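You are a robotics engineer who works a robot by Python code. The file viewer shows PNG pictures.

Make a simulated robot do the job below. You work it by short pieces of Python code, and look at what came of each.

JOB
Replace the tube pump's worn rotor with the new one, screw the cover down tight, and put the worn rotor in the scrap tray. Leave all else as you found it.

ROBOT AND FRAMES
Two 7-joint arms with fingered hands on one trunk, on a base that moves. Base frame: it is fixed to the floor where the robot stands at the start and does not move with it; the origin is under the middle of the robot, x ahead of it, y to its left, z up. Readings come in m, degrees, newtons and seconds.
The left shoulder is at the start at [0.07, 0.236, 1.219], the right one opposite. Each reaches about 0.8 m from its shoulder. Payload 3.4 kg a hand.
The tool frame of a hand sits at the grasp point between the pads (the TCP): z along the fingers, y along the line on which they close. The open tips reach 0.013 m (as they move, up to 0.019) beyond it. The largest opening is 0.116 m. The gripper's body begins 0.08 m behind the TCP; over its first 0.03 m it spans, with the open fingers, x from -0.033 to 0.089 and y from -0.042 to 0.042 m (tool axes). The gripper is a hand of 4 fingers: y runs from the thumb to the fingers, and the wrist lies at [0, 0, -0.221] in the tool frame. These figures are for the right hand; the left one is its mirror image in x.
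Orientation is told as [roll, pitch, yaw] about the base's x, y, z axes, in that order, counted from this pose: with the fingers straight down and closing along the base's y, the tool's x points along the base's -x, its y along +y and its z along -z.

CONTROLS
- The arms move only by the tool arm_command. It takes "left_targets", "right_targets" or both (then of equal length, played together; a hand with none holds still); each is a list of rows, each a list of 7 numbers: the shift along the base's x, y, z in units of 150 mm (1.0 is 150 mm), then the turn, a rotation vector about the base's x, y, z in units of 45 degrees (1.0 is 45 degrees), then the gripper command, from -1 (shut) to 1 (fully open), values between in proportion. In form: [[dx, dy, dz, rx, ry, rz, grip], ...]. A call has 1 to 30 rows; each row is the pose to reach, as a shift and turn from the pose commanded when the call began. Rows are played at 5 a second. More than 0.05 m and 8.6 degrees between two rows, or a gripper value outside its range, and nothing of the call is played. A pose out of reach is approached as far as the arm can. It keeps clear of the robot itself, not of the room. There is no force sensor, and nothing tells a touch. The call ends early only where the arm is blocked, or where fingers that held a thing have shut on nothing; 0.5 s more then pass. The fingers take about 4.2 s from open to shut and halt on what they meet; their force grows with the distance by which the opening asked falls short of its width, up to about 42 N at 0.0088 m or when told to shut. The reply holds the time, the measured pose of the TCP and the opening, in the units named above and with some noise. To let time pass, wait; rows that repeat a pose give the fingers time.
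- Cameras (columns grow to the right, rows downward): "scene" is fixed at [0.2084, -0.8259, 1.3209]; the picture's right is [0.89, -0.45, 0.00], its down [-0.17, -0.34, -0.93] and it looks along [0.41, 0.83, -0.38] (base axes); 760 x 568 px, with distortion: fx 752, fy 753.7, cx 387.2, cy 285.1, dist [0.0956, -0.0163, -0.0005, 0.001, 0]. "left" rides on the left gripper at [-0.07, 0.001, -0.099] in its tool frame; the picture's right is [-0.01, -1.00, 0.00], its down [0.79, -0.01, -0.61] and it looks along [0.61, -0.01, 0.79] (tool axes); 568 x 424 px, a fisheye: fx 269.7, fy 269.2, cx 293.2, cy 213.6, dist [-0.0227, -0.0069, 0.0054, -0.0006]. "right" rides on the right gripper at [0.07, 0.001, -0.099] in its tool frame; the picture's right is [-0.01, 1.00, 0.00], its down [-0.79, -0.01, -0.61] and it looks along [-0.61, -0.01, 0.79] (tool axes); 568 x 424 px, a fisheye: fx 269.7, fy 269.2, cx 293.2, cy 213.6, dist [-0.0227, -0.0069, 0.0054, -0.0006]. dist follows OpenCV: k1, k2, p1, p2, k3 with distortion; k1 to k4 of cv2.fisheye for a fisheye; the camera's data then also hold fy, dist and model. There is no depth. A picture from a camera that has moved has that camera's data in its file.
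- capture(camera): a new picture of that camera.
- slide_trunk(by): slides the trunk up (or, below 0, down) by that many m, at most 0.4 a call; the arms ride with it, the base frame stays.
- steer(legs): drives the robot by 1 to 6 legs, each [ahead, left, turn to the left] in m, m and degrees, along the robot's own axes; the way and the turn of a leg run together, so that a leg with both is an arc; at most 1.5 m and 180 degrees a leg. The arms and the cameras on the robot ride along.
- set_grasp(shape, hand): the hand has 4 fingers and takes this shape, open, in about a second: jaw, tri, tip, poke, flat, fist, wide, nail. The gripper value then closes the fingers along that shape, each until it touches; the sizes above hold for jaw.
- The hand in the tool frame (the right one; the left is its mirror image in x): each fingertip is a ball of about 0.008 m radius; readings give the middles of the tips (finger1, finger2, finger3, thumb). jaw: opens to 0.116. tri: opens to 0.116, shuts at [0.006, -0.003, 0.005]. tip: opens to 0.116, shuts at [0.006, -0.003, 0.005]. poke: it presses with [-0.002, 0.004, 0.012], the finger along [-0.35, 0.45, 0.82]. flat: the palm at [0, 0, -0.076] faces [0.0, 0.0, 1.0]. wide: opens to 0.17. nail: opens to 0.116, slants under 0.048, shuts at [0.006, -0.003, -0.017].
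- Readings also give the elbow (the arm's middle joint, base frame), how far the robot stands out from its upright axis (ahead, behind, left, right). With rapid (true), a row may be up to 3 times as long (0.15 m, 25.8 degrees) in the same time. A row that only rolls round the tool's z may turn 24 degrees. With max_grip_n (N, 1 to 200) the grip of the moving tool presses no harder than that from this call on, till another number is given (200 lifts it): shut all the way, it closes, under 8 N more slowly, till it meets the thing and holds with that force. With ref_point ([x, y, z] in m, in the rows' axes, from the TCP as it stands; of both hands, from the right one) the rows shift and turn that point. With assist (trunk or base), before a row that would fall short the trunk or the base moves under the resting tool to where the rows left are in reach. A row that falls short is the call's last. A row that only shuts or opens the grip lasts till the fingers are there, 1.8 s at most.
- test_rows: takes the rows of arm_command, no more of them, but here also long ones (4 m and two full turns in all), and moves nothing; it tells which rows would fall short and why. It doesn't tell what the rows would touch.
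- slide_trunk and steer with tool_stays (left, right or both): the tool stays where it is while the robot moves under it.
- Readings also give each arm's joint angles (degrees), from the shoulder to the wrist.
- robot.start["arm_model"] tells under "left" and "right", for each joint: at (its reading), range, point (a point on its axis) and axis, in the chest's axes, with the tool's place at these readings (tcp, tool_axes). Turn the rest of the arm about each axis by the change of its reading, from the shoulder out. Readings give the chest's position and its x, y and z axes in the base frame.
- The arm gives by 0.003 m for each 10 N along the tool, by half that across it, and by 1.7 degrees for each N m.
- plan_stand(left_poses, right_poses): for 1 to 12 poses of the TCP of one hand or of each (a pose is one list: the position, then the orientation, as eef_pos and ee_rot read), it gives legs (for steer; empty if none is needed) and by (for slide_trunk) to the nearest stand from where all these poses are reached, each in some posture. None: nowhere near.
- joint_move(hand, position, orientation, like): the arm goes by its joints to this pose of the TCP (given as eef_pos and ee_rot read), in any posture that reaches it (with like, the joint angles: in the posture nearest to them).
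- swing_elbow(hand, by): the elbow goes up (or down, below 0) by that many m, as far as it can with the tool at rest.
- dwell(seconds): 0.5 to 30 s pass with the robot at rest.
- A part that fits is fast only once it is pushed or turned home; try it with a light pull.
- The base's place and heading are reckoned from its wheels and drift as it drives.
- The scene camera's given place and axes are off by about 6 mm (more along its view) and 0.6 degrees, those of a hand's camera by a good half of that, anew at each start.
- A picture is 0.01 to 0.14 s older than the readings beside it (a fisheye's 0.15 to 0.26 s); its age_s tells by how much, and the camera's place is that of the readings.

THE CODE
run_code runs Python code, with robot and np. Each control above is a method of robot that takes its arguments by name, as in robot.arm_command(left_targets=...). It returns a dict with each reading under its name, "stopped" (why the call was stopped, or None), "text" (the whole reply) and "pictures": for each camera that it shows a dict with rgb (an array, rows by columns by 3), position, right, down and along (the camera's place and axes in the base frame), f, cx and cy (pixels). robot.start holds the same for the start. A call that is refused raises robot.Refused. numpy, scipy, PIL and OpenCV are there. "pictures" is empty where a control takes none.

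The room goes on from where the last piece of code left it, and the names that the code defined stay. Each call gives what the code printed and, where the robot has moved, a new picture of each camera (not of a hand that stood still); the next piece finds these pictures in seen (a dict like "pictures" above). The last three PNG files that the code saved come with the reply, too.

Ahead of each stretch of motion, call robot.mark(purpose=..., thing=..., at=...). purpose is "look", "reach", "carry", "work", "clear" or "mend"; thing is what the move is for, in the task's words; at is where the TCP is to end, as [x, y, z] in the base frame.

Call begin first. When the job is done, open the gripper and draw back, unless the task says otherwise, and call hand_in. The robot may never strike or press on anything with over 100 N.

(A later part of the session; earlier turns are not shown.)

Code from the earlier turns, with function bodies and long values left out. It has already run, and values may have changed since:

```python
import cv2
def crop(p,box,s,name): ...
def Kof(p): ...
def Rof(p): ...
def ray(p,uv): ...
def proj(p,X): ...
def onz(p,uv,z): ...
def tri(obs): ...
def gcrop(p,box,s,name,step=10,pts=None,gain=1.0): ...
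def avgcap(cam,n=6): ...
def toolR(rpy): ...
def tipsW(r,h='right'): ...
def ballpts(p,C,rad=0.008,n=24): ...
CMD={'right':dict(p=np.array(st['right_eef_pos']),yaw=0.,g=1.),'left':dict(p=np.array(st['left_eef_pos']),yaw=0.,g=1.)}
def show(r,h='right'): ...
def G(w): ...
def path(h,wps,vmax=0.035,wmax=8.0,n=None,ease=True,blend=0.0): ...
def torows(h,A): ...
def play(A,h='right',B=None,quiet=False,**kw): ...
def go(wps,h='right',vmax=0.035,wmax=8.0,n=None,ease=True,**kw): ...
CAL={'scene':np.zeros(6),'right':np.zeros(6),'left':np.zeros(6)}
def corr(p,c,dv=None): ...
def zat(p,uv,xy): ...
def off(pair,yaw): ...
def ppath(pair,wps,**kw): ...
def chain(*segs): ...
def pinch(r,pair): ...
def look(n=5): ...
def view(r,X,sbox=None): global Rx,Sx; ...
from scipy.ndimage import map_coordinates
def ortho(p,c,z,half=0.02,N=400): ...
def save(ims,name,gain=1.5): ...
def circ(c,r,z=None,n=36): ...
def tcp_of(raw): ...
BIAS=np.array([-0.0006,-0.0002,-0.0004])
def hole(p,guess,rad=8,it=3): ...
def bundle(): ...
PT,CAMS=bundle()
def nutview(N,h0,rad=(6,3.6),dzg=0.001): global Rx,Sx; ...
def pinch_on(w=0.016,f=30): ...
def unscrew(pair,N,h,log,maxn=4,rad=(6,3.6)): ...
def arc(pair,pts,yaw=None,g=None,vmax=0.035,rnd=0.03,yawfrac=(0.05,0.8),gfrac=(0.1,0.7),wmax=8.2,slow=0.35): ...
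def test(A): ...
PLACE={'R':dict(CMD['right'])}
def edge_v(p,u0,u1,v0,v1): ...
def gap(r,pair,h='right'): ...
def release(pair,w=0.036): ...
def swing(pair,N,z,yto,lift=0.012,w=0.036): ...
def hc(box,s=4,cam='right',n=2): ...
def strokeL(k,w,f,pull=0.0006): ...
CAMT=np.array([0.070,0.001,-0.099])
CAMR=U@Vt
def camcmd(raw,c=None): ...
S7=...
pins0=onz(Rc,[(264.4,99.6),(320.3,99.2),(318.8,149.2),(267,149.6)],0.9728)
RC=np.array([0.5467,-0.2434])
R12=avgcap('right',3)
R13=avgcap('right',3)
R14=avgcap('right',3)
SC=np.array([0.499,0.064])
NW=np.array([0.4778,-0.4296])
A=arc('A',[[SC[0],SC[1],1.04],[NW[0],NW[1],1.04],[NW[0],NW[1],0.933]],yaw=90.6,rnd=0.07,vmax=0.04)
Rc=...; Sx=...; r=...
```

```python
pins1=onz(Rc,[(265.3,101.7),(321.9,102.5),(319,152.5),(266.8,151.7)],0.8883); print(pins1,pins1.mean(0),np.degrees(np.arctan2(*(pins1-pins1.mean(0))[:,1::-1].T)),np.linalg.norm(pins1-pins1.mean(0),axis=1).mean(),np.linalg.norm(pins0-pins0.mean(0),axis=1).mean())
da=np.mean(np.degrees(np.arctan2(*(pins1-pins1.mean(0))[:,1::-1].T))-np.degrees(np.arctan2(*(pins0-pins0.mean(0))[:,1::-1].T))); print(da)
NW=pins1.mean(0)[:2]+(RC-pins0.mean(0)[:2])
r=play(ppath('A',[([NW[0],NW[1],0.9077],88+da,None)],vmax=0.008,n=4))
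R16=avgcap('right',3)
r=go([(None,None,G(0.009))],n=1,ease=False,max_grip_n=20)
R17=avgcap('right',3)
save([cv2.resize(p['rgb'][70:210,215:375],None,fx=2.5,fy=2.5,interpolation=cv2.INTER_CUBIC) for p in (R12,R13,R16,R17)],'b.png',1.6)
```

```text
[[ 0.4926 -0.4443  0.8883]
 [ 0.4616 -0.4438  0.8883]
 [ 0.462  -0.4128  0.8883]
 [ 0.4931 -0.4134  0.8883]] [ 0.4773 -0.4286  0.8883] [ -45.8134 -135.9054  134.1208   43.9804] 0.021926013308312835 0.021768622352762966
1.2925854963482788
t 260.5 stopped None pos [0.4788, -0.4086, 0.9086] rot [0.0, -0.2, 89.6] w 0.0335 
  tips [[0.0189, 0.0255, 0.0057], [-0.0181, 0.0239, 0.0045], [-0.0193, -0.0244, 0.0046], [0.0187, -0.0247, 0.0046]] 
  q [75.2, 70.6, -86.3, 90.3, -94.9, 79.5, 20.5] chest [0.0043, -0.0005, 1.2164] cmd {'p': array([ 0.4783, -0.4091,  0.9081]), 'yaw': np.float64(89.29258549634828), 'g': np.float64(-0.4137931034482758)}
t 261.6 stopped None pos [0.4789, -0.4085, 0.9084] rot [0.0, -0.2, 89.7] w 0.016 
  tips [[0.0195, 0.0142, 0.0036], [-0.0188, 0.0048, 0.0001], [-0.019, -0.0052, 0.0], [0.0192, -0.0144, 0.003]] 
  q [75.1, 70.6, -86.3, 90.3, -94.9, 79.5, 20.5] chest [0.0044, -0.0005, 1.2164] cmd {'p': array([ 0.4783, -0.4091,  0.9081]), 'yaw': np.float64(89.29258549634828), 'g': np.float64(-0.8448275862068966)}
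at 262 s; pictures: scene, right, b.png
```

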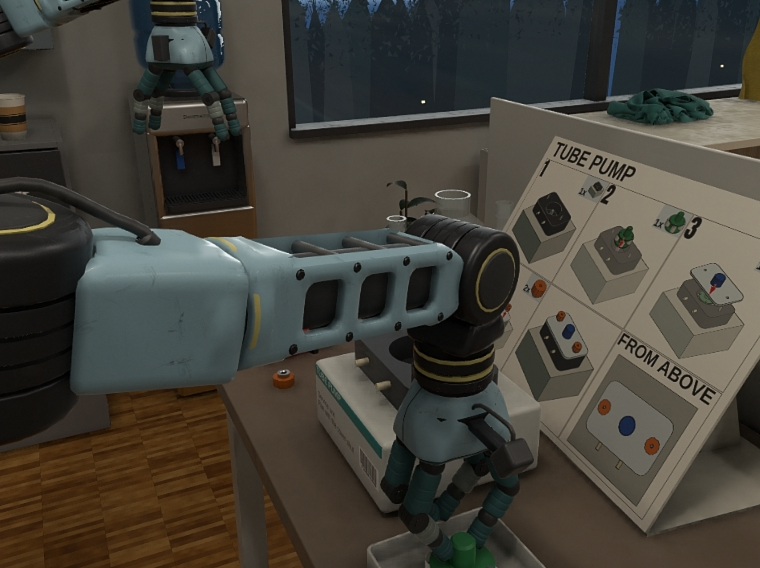

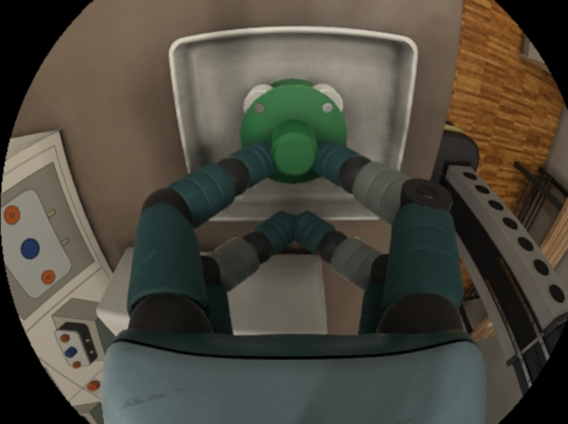

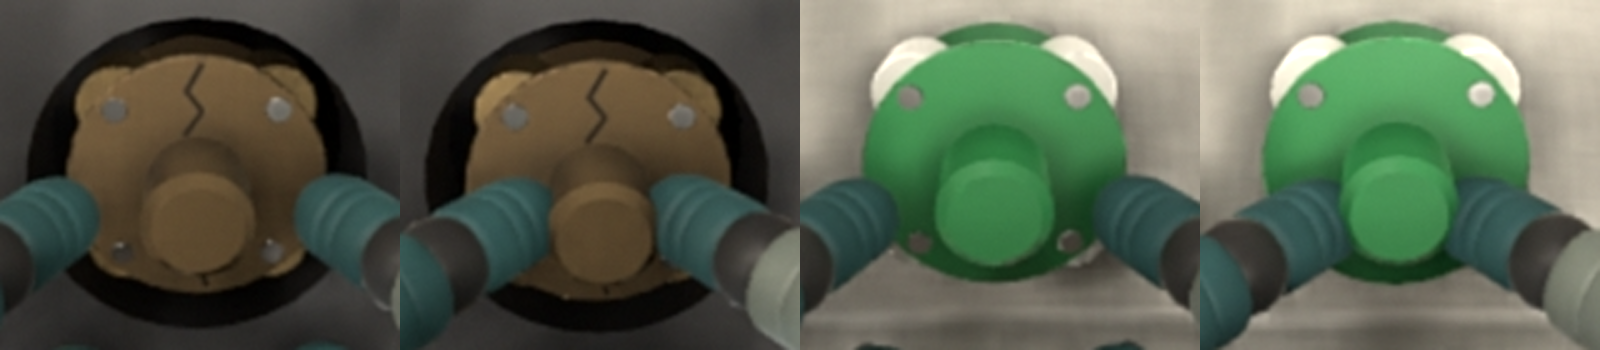

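```python
def camtool(raw,h='right'):
    q=dict(raw); q['position']=CAMT.copy(); q['right'],q['down'],q['along']=CAMR.T; return corr(q,CAL['right'])
CT=camtool(R17)
for nm,uv in [('old open',(294.3,159.5)),('old held',(296,163)),('new open',(292.7,156.5)),('new held',(294,155.5))]:
    print(nm,onz(CT,uv,-0.0025))
print(proj(CT,np.array(r['right_fingertips'])))
gcrop(R17,(235,100,355,200),8,'b.png',gain=1.6,pts=ballpts(CT,np.array(r['right_fingertips']),0.007))
```

```text
old open [ 0.0204  0.0008 -0.0025]
old held [ 0.0188  0.0015 -0.0025]
new open [ 0.0218  0.0002 -0.0025]
new held [ 0.0222  0.0007 -0.0025]
[[325.2947 155.1194]
 [303.014  228.2647]
 [282.9944 228.9047]
 [258.981  157.1175]]
at 262 s; pictures: b.png
```

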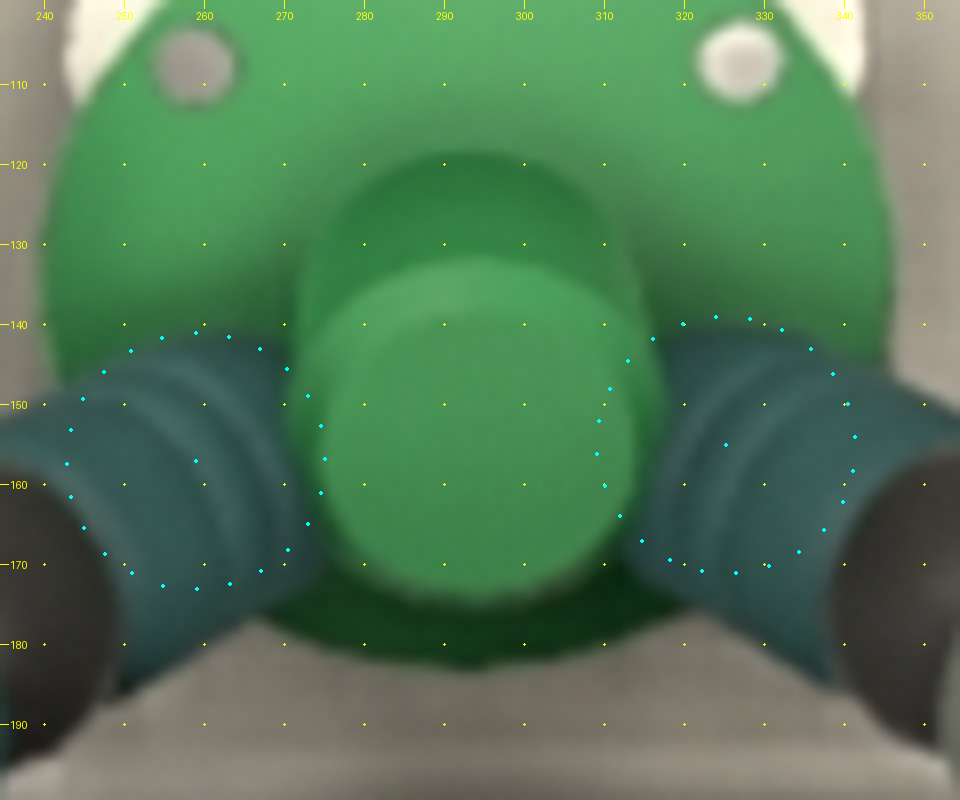

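```python
robot.mark(purpose='mend',thing='centre the pinch on the new rotor',at=list(CMD['right']['p']+[0,-0.003,0]))
r=release('A',0.028)
NW=NW+[0,-0.003]
r=play(ppath('A',[([NW[0],NW[1],0.9077],None,None)],n=2,ease=False))
R16=avgcap('right',3)
r=go([(None,None,G(0.009))],n=1,ease=False,max_grip_n=20)
R17=avgcap('right',3)
save([cv2.resize(p['rgb'][70:210,215:375],None,fx=2.5,fy=2.5,interpolation=cv2.INTER_CUBIC) for p in (R12,R13,R16,R17)],'b.png',1.6)
```

```text
opened (np.float64(0.0295), np.float64(0.0044))
t 263.9 stopped None pos [0.4783, -0.4113, 0.9084] rot [0.0, -0.2, 89.7] w 0.0285 
  tips [[0.0184, 0.0225, 0.0047], [-0.0193, 0.0224, 0.0052], [-0.0188, -0.0206, 0.0042], [0.0189, -0.0222, 0.0055]] 
  q [75.0, 70.7, -86.3, 89.9, -94.8, 79.4, 19.9] chest [0.0044, -0.0005, 1.2164] cmd {'p': array([ 0.4783, -0.4121,  0.9081]), 'yaw': np.float64(89.29258549634828), 'g': np.float64(-0.5172413793103449)}
t 265.3 stopped None pos [0.4783, -0.4114, 0.9084] rot [0.0, -0.2, 89.7] w 0.0134 
  tips [[0.0193, 0.0154, 0.0045], [-0.0184, 0.0061, 0.0013], [-0.0188, -0.0045, 0.0006], [0.0192, -0.0132, 0.0037]] 
  q [75.0, 70.7, -86.3, 89.9, -94.8, 79.4, 19.9] chest [0.0044, -0.0005, 1.2164] cmd {'p': array([ 0.4783, -0.4121,  0.9081]), 'yaw': np.float64(89.29258549634828), 'g': np.float64(-0.8448275862068966)}
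at 265 s; pictures: scene, right, b.png
```

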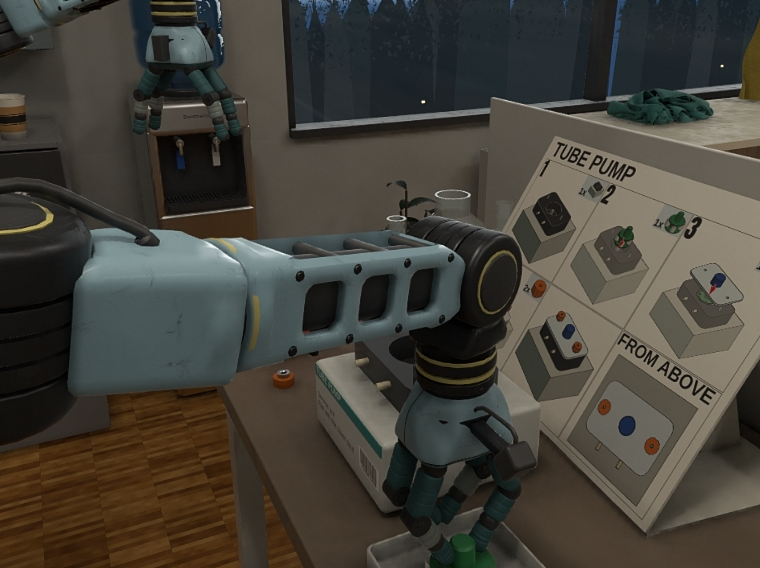

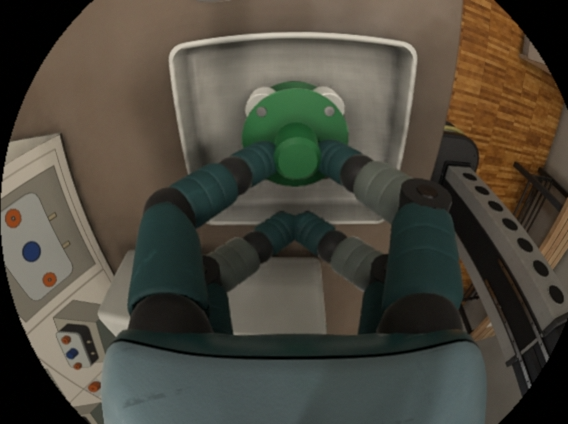

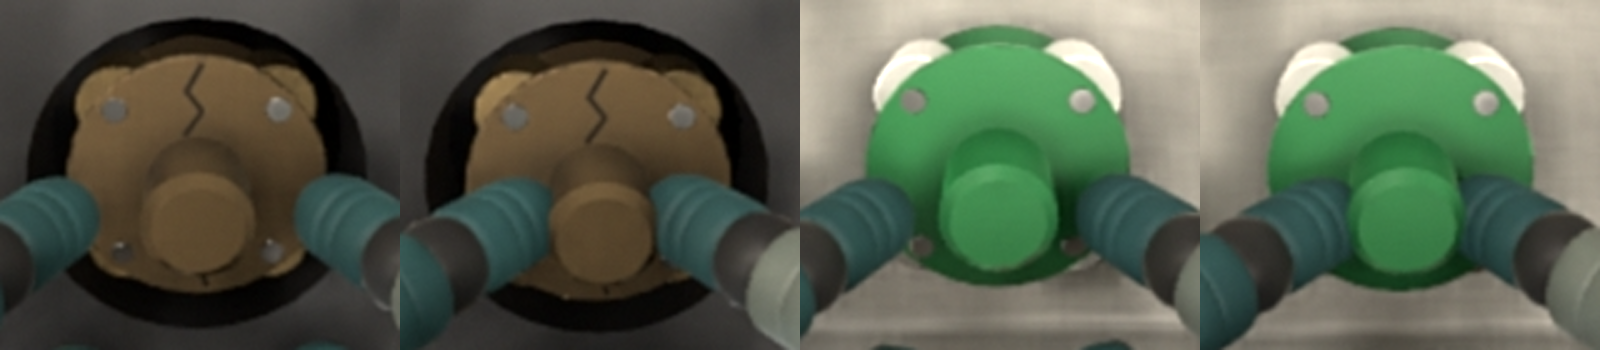

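```python
def blob(p,guess,rad=7,fn=None,it=3):
    a=np.asarray(p['rgb'],float); a=fn(a); g=np.array(guess,float); Y,X=np.mgrid[:a.shape[0],:a.shape[1]]
    for i in range(it):
        m=(X-g[0])**2+(Y-g[1])**2<=rad**2; lo=np.percentile(a[m],20);hi=np.percentile(a[m],90)
        w=np.clip((a-lo)/(hi-lo)-0.3,0,0.4)*m; g=np.array([(w*X).sum(),(w*Y).sum()])/w.sum()
    return g
grey=lambda a:(a[...,0]+5)/(a[...,1]+5)
def rp(p,g=((261.5,111.5),(329.5,111))): return np.array([blob(p,x,6,grey) for x in g])
pa=rp(R17);print(pa)
robot.mark(purpose='carry',thing='the new rotor, onto the pump shaft',at=list(np.r_[RC,0.992]-off('A',88)))
r=play(ppath('A',[([NW[0],NW[1],0.93],None,None)],vmax=0.008,ease=False))
R18=avgcap('right',2); pb=rp(R18,pa); print(pb)
assert np.abs(pb-pa).max()<3
RP=RC+[0.0002,0.002]
A=arc('A',[[NW[0],NW[1],1.055],[RP[0],RP[1],1.055],[RP[0],RP[1],1.028]],yaw=88,rnd=0.04,vmax=0.03)
if test(A):
    r=play(A); R19=avgcap('right',4); Rc=camcmd(R19); Sx=corr(avgcap('scene',5),CAL['scene']); print(rp(R19,pb))
    gcrop(Rc,(215,0,375,250),5,'b.png',gain=1.8)
    gcrop(Sx,(375,280,475,385),10,'a.png',gain=2.2)
```

```text
[[261.0564 111.2426]
 [328.9268 110.6221]]
t 266.5 stopped None pos [0.4764, -0.4119, 0.9308] rot [-0.1, -0.2, 89.7] w 0.0122 
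  tips [[0.0193, 0.0154, 0.0045], [-0.0184, 0.0061, 0.0013], [-0.0191, -0.0062, 0.0006], [0.0193, -0.0142, 0.0033]] 
  q [76.9, 71.7, -84.8, 91.3, -94.2, 82.5, 20.1] chest [0.0044, -0.0006, 1.2164] cmd {'p': array([ 0.4783, -0.4121,  0.9304]), 'yaw': np.float64(89.29258549634828), 'g': np.float64(-0.8448275862068966)}
[[260.7542 110.6842]
 [328.4205 110.4525]]
17 every row is in reach
t 270.5 stopped None pos [0.5473, -0.2205, 1.0297] rot [0.0, 0.0, 87.9] w 0.0132 
  tips [[0.0193, 0.0154, 0.0045], [-0.0187, 0.0067, 0.0024], [-0.0199, -0.0071, 0.0015], [0.0185, -0.0137, 0.0049]] 
  q [87.3, 40.9, -80.1, 81.4, -93.3, 97.6, 42.0] chest [0.0039, 0.0006, 1.218] cmd {'p': array([ 0.5482, -0.2222,  1.0284]), 'yaw': np.float64(88.0), 'g': np.float64(-0.8448275862068966)}
[[261.4386 109.7681]
 [329.0405 110.0052]]
at 270 s; pictures: scene, right, b.png, a.png
```

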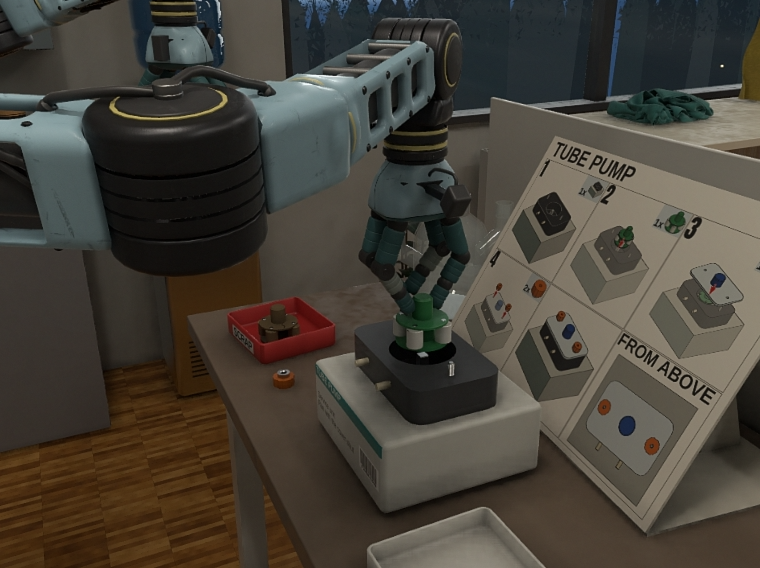

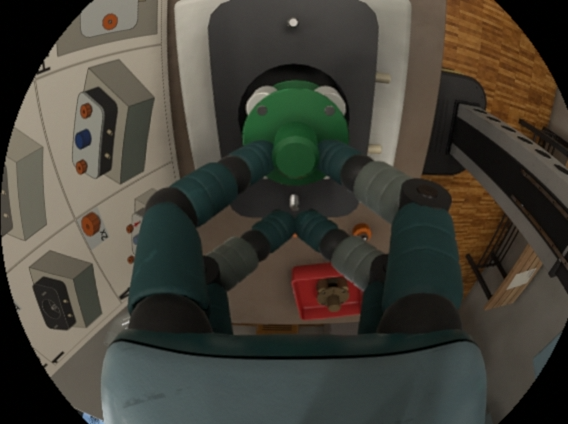

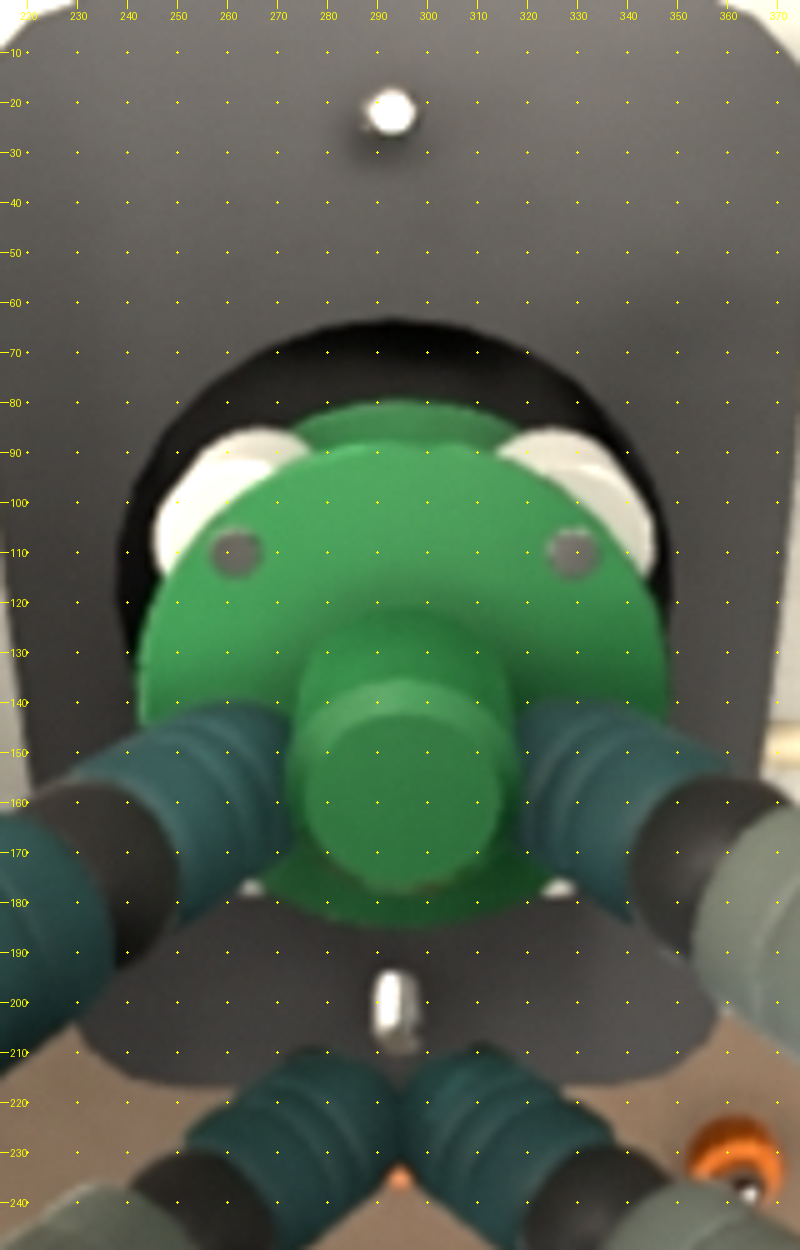

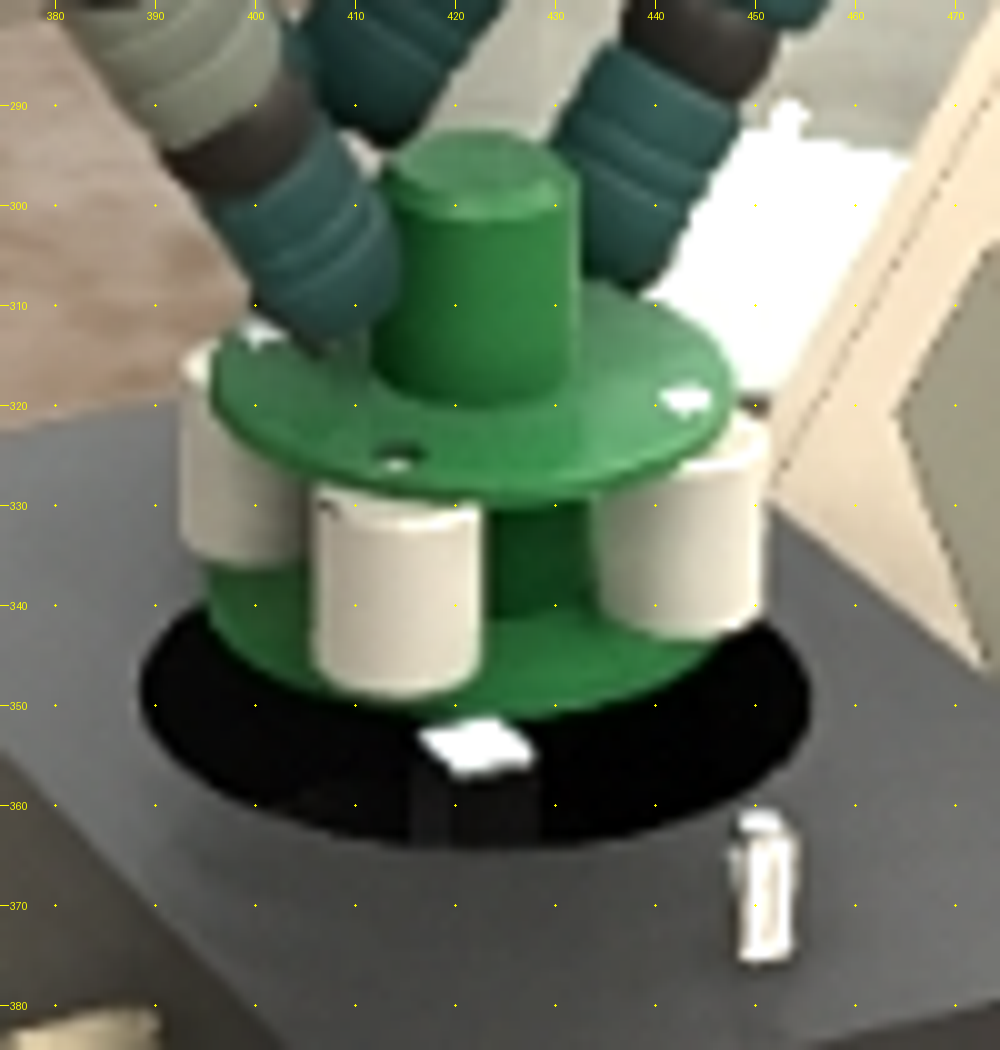

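```python
def fitc(P):
    A=np.c_[2*P[:,:2],np.ones(len(P))]; s=np.linalg.lstsq(A,(P[:,:2]**2).sum(1),rcond=None)[0]; return s[:2],np.sqrt(s[2]+s[0]**2+s[1]**2)
def edgefit(p,c,r,z,angs,span=0.003,fn=lambda a:a.mean(2),sign=1):
    a=fn(np.asarray(p['rgb'],float)); out=[]
    rr=np.linspace(r-span,r+span,121)
    for t in np.radians(angs):
        X=np.c_[c[0]+rr*np.cos(t),c[1]+rr*np.sin(t),np.full(len(rr),z)]; uv=proj(p,X)
        v=map_coordinates(a,[uv[:,1],uv[:,0]],order=1); g=np.convolve(sign*np.gradient(v),np.hanning(17),'same'); out.append(X[np.argmax(g)])
    return np.array(out)
E=edgefit(Rc,RC,0.0333,0.976,np.arange(-160,-19,10)); print('cavity',fitc(E))
E2=edgefit(Sx,RC,0.0333,0.976,np.arange(-200,-29,10)); print('cavity S',fitc(E2))
ztop=zat(Sx,(422.3,295.6),fitc(E2)[0]); print('stem top z',ztop,'old',zat(Sx,(422.2,330.8),fitc(E2)[0]))
zp=ztop-0.0213
pp=onz(Rc,rp(R19,pb),zp); d=pp[0]-pp[1]; print('pins',pp,np.linalg.norm(d),np.degrees(np.arctan2(d[1],d[0])),'centre',pp.mean(0)[:2]+0.0154*np.array([-d[1],d[0]])/np.linalg.norm(d))
print('stem',onz(Rc,(295.2,159.3),ztop))
print('top disc edge',onz(Rc,[(295,87.7),(295,185)],zp-0.001),'bottom disc edge',onz(Rc,(295,79.3),ztop-0.047))
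print('studs',onz(Rc,[(292.9,21.8),(294,206.5)],0.9885))
```

```text
cavity (array([ 0.5462, -0.2441]), np.float64(0.03286451010591721))
cavity S (array([ 0.5448, -0.2451]), np.float64(0.033536089163492794))
stem top z 1.0333946848469142 old 0.9955314650402838
pins [[ 0.5598 -0.2598  1.0121]
 [ 0.5297 -0.2584  1.0121]] 0.030157506983473834 -2.7852410698628063 centre [ 0.5455 -0.2437]
stem [ 0.5457 -0.2442  1.0334]
top disc edge [[ 0.5445 -0.269   1.0111]
 [ 0.5466 -0.2186  1.0111]] bottom disc edge [ 0.5442 -0.2691  0.9864]
studs [[ 0.5439 -0.3008  0.9885]
 [ 0.5484 -0.1885  0.9885]]
at 270 s; pictures: none, as the robot has not moved
```

```python
RP=RP+[0.0005,-0.0004]
r=play(chain(('A',[([RP[0],RP[1],1.018],88.5,None)],dict(vmax=0.004,ease=False)),('A',[([RP[0],RP[1],1.007],None,None)],dict(vmax=0.002,ease=False))))
R20=avgcap('right',3); print(rp(R20,pb)); Sx=corr(avgcap('scene',3),CAL['scene'])
gcrop(R20,(215,0,375,250),3,'b.png',gain=1.8)
gcrop(Sx,(375,295,475,385),10,'a.png',gain=2.2,pts=list(proj(Sx,circ(PT['knob'],.01,0.9935+0.0168))))
```

```text
t 273.1 stopped None pos [0.5495, -0.2215, 1.0077] rot [0.1, -0.2, 88.4] w 0.0132 
  tips [[0.0193, 0.0154, 0.0045], [-0.0188, 0.0077, 0.0005], [-0.0187, -0.0059, 0.0011], [0.019, -0.0145, 0.0039]] 
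  q [85.3, 41.2, -80.9, 81.6, -94.4, 95.3, 41.4] chest [0.0039, 0.0006, 1.218] cmd {'p': array([ 0.5485, -0.2226,  1.0074]), 'yaw': np.float64(88.5), 'g': np.float64(-0.8448275862068966)}
[[261.0273 110.2706]
 [328.8195 110.0486]]
at 273 s; pictures: scene, right, b.png, a.png
```

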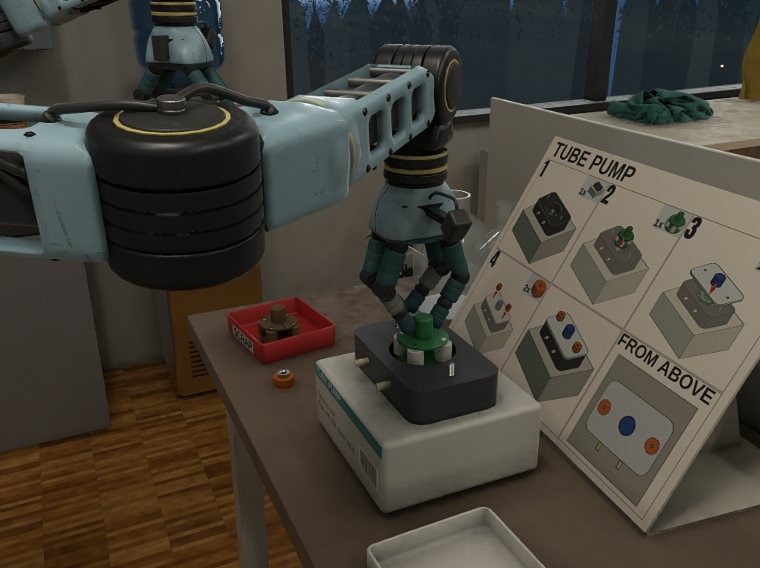

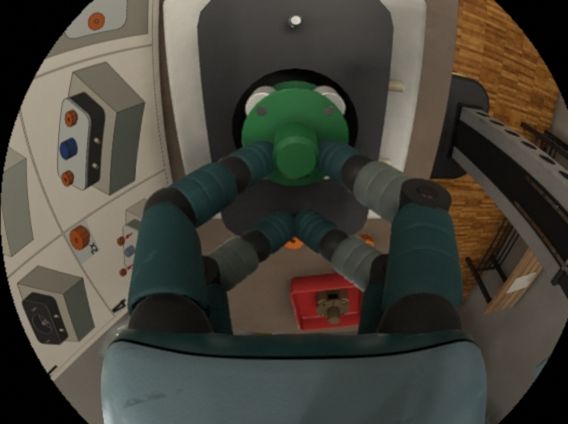

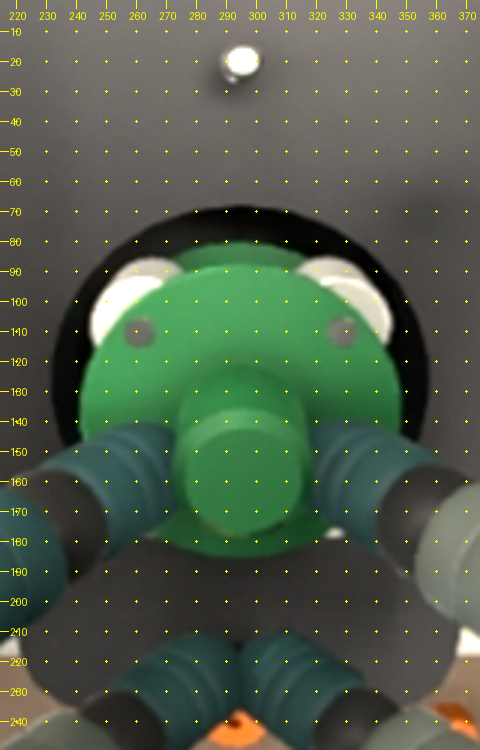

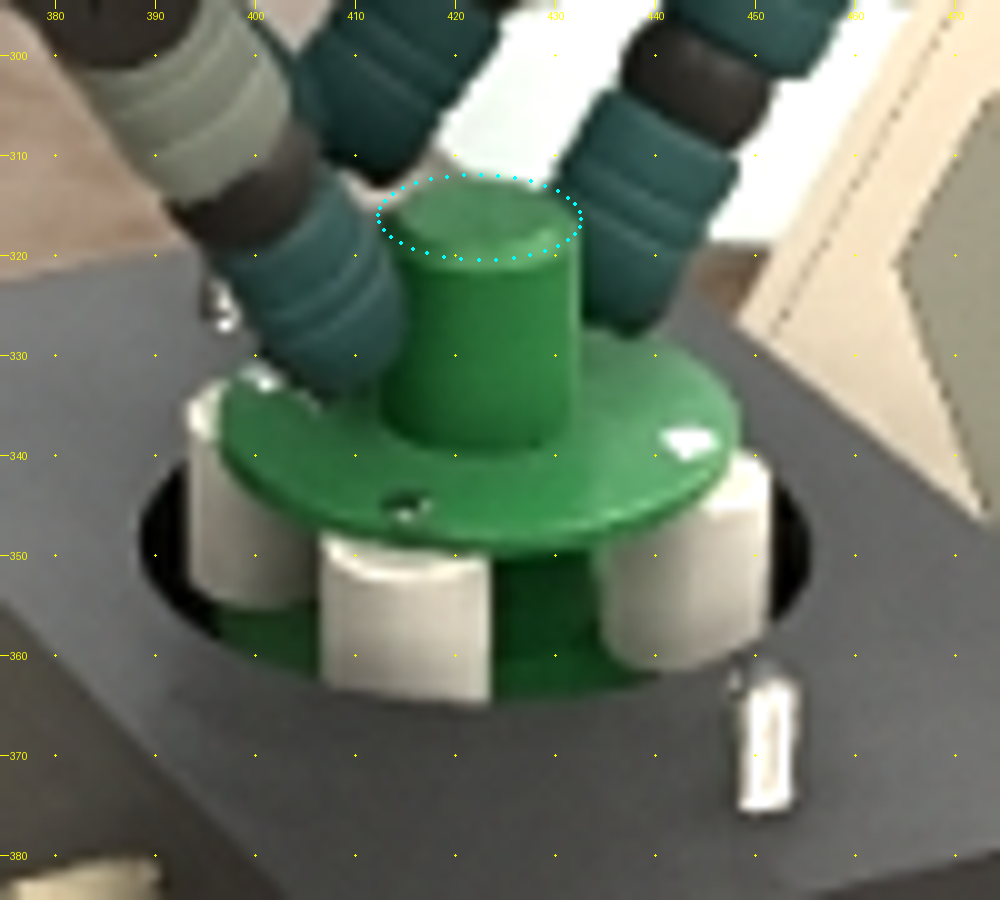

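```python
robot.mark(purpose='work',thing='press the new rotor home',at=list(np.r_[RP,0.988]-off('A',88.5)))
r=play(ppath('A',[([RP[0]-0.0003,RP[1],0.9882],None,None)],vmax=0.003))
R21=avgcap('right',3); print(rp(R21,pb)); Sx=corr(avgcap('scene',4),CAL['scene']); S10=Sx
gcrop(R21,(215,0,375,250),3,'b.png',gain=1.8)
gcrop(Sx,(375,295,475,385),10,'a.png',gain=2.2,pts=list(proj(Sx,circ(PT['knob'],.01,0.9935))))
```

```text
t 275.5 stopped None pos [0.5462, -0.2218, 0.9917] rot [0.0, 0.1, 88.6] w 0.0131 
  tips [[0.0181, 0.0147, 0.0044], [-0.0186, 0.0057, 0.0013], [-0.0183, -0.0054, 0.0014], [0.019, -0.0145, 0.0039]] 
  q [83.6, 41.4, -81.5, 81.9, -95.5, 93.4, 41.5] chest [0.0035, 0.001, 1.218] cmd {'p': array([ 0.5482, -0.2226,  0.9886]), 'yaw': np.float64(88.5), 'g': np.float64(-0.8448275862068966)}
[[260.0246 110.3607]
 [328.0501 110.1925]]
at 275 s; pictures: scene, right, b.png, a.png
```

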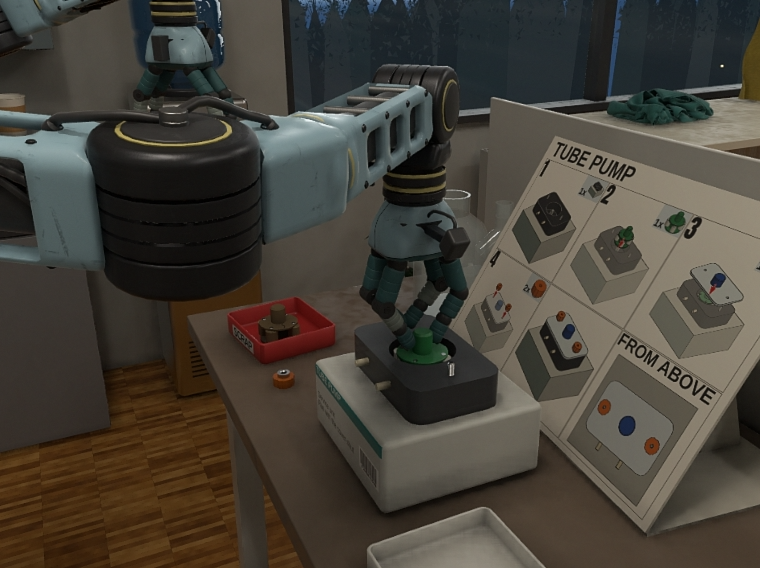

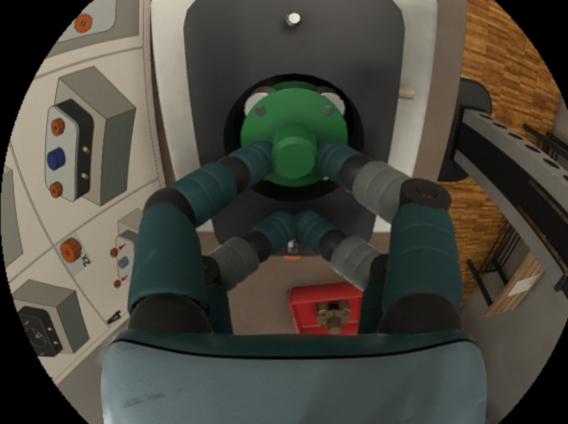

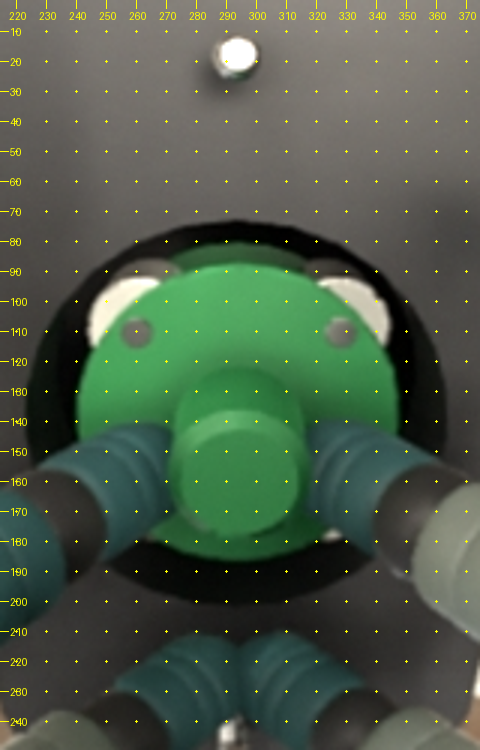

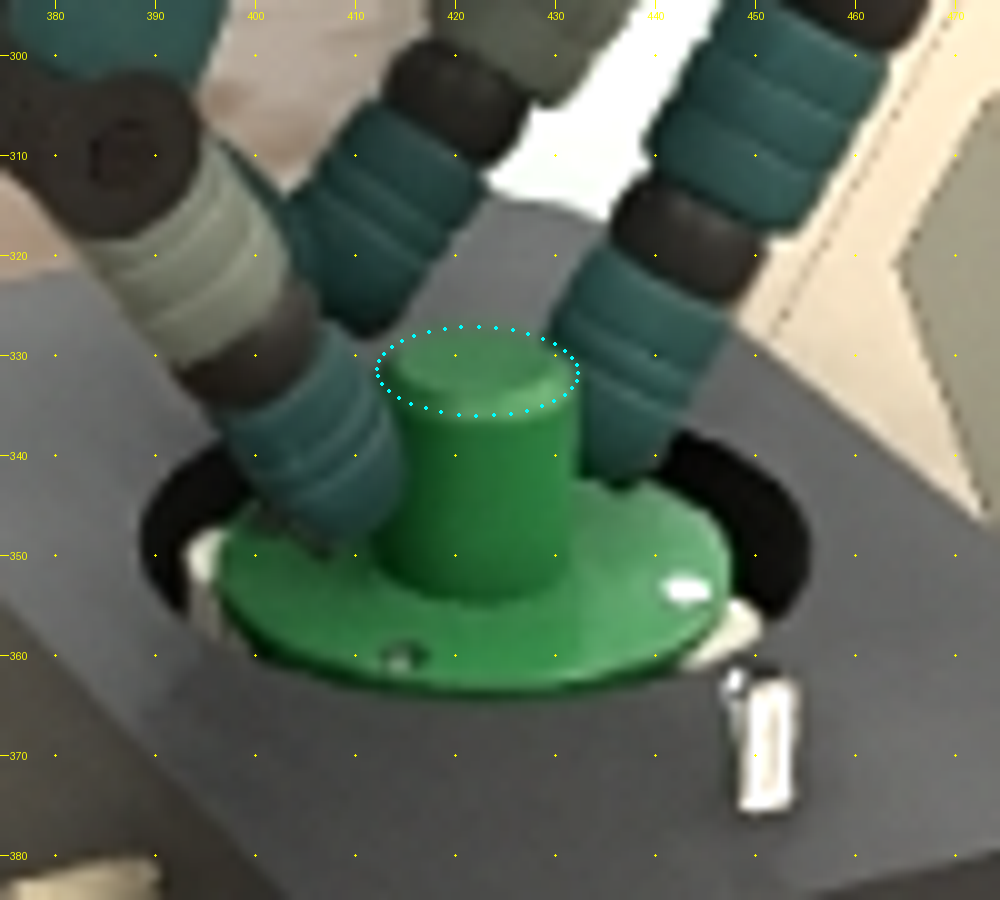

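```python
robot.mark(purpose='clear',thing='the new rotor',at=list(CMD['right']['p']+[0,0,0.002]))
r=go([(CMD['right']['p']+[0,0,0.0015],None,None)],n=1,ease=False,quiet=True)
r=release('A',0.034); show(r)
R22=avgcap('right',2)
pc=PLACE['C']['p']+BIAS
robot.mark(purpose='reach',thing="the cover's knob",at=list(pc))
p0=CMD['right']['p']+BIAS
A=arc('C',[[p0[0],p0[1],1.04],[pc[0],pc[1],1.04],[pc[0],pc[1],0.899]],yaw=88,g=G(0.04),rnd=0.07,gfrac=(0.3,0.7))
if test(A):
    r=play(A); R23=avgcap('right',4); Rc=camcmd(R23)
    gcrop(Rc,(170,20,420,290),4,'b.png',gain=1.6,pts=list(proj(Rc,circ(pc,.016,0.8805))))
    gcrop(R22,(215,0,375,250),3,'a.png',gain=1.8)
```

```text
opened (np.float64(0.0339), np.float64(0.0047))
t 277.3 stopped None pos [0.5462, -0.2233, 0.9896] rot [0.2, -0.1, 88.5] w 0.0343 
  tips [[0.0192, 0.0253, 0.0043], [-0.0192, 0.0237, 0.0038], [-0.0189, -0.0238, 0.0044], [0.0189, -0.0246, 0.0051]] 
  q [83.6, 41.4, -81.5, 81.9, -95.4, 93.4, 41.4] chest [0.0038, 0.0006, 1.218] cmd {'p': array([ 0.5482, -0.2226,  0.9901]), 'yaw': np.float64(88.5), 'g': np.float64(-0.4137931034482758)}
23 every row is in reach
t 283.1 stopped None pos [0.4844, -0.5826, 0.9007] rot [0.1, 0.1, 88.1] w 0.0403 
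  tips [[0.0199, 0.0272, 0.0042], [-0.0195, 0.0277, 0.0037], [-0.0196, -0.0277, 0.0048], [0.0193, -0.0272, 0.0045]] 
  q [72.9, 65.7, -82.9, 50.5, -90.1, 78.9, -13.7] chest [0.0026, -0.0002, 1.2171] cmd {'p': array([ 0.4856, -0.5828,  0.8994]), 'yaw': np.float64(88.0), 'g': np.float64(-0.31034482758620696)}
at 283 s; pictures: scene, right, b.png, a.png
```

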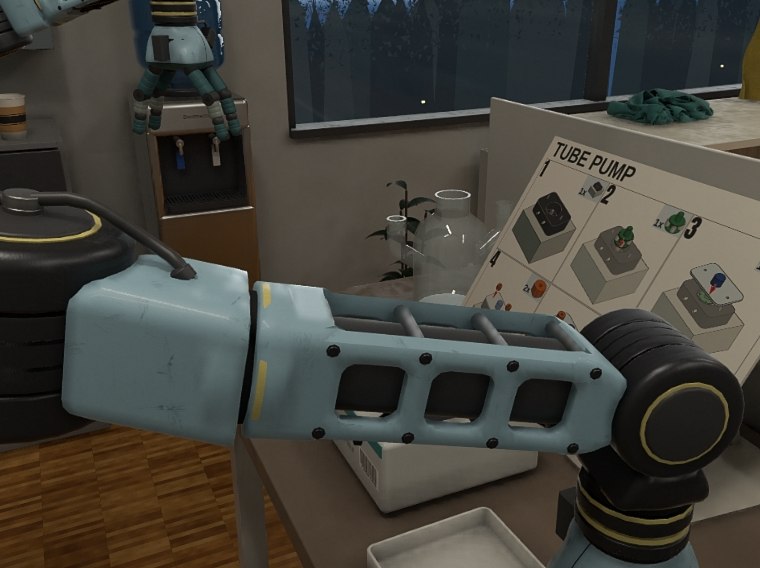

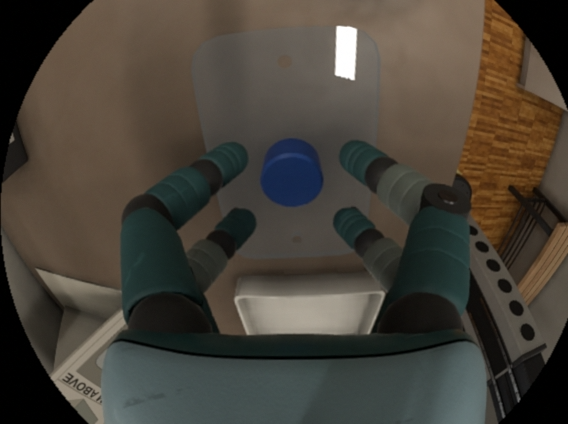

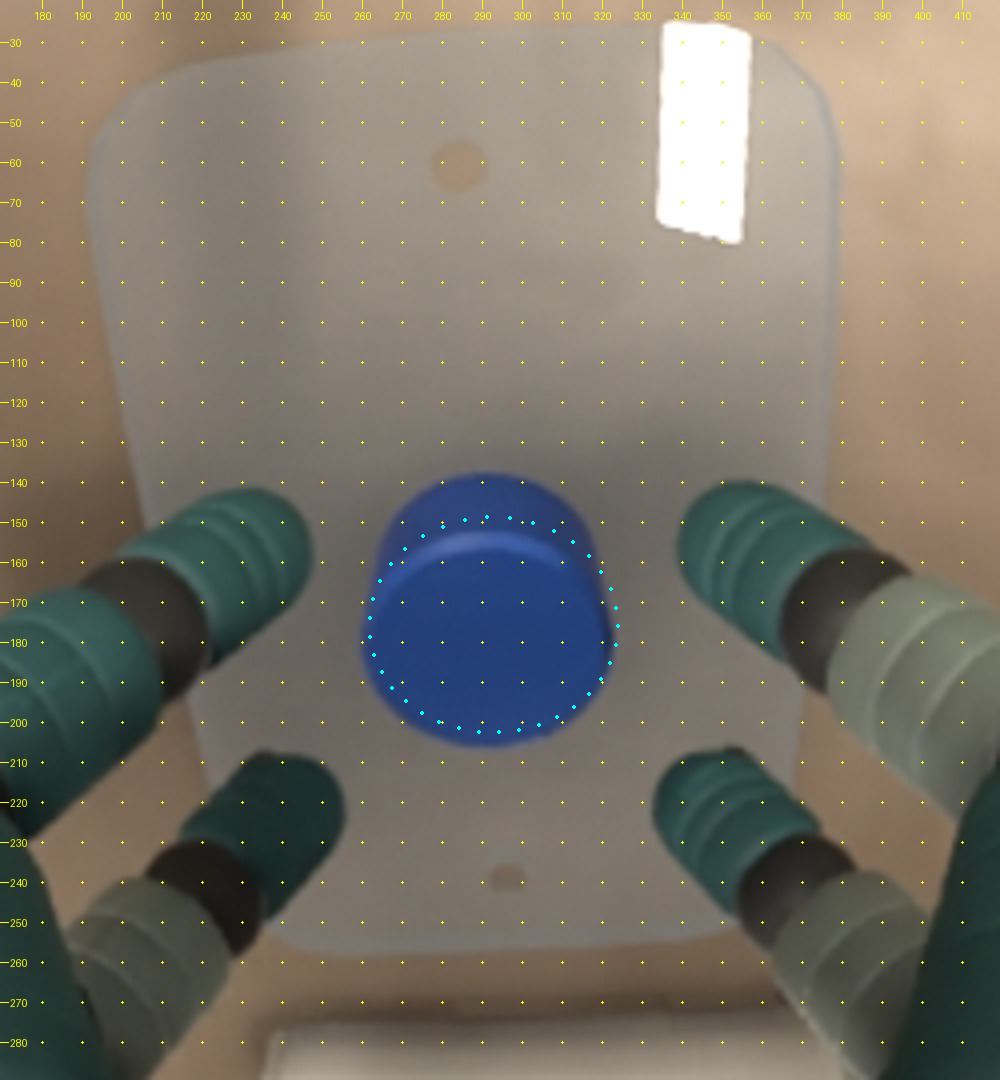

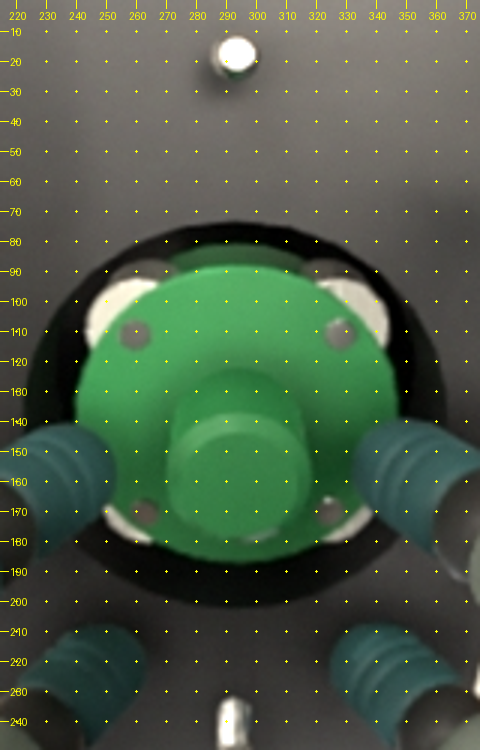

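```python
H=onz(Rc,[(284,60.8),(296.2,239)],0.862); d=H[1]-H[0]; print(H,H.mean(0),np.linalg.norm(d),np.degrees(np.arctan2(d[1],d[0])))
k=onz(Rc,[(259.5,179),(323.2,179),(291,151.5),(292,206.3)],0.8807); print(k,k[:2,0].mean(),k[2:,1].mean())
CG=np.array([k[:2,0].mean(),k[2:,1].mean()+0.0003,0.8778]); cy=np.degrees(np.arctan2(d[1],d[0]))
r=play(ppath('C',[(CG,cy,None)],vmax=0.008,n=4))
R24=avgcap('right',3)
gcrop(R24,(190,30,400,290),3,'a.png',gain=1.6)
r=go([(None,None,G(0.0))],n=1,ease=False,max_grip_n=12)
R25=avgcap('right',3)
gcrop(R25,(190,30,400,290),3,'b.png',gain=1.6)
```

```text
[[ 0.4867 -0.6406  0.862 ]
 [ 0.4855 -0.5226  0.862 ]] [ 0.4861 -0.5816  0.862 ] 0.11799598624353926 90.57748399428522
[[ 0.5023 -0.583   0.8807]
 [ 0.4694 -0.5814  0.8807]
 [ 0.4852 -0.5977  0.8807]
 [ 0.4863 -0.5647  0.8807]] 0.485834514204661 -0.5811715383622844
t 284.5 stopped None pos [0.4866, -0.5809, 0.8785] rot [0.1, 0.0, 90.5] w 0.0403 
  tips [[0.0199, 0.0272, 0.0042], [-0.0195, 0.0277, 0.0037], [-0.0196, -0.0277, 0.0048], [0.0193, -0.0272, 0.0045]] 
  q [70.5, 64.2, -83.0, 48.7, -89.3, 76.4, -16.7] chest [0.0027, 0.0, 1.2171] cmd {'p': array([ 0.4864, -0.5807,  0.8782]), 'yaw': np.float64(90.57748399428522), 'g': np.float64(-0.31034482758620696)}
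t 287.2 stopped None pos [0.4863, -0.5813, 0.8784] rot [0.1, 0.0, 90.5] w 0.009 
  tips [[0.0187, 0.0145, 0.004], [-0.0186, 0.0038, 0.003], [-0.0193, -0.0025, 0.0035], [0.0191, -0.0136, 0.004]] 
  q [70.5, 64.2, -83.0, 48.7, -89.3, 76.3, -16.7] chest [0.0026, -0.0002, 1.2171] cmd {'p': array([ 0.4864, -0.5807,  0.8782]), 'yaw': np.float64(90.57748399428522), 'g': np.float64(-1.0)}
at 287 s; pictures: scene, right, a.png, b.png
```

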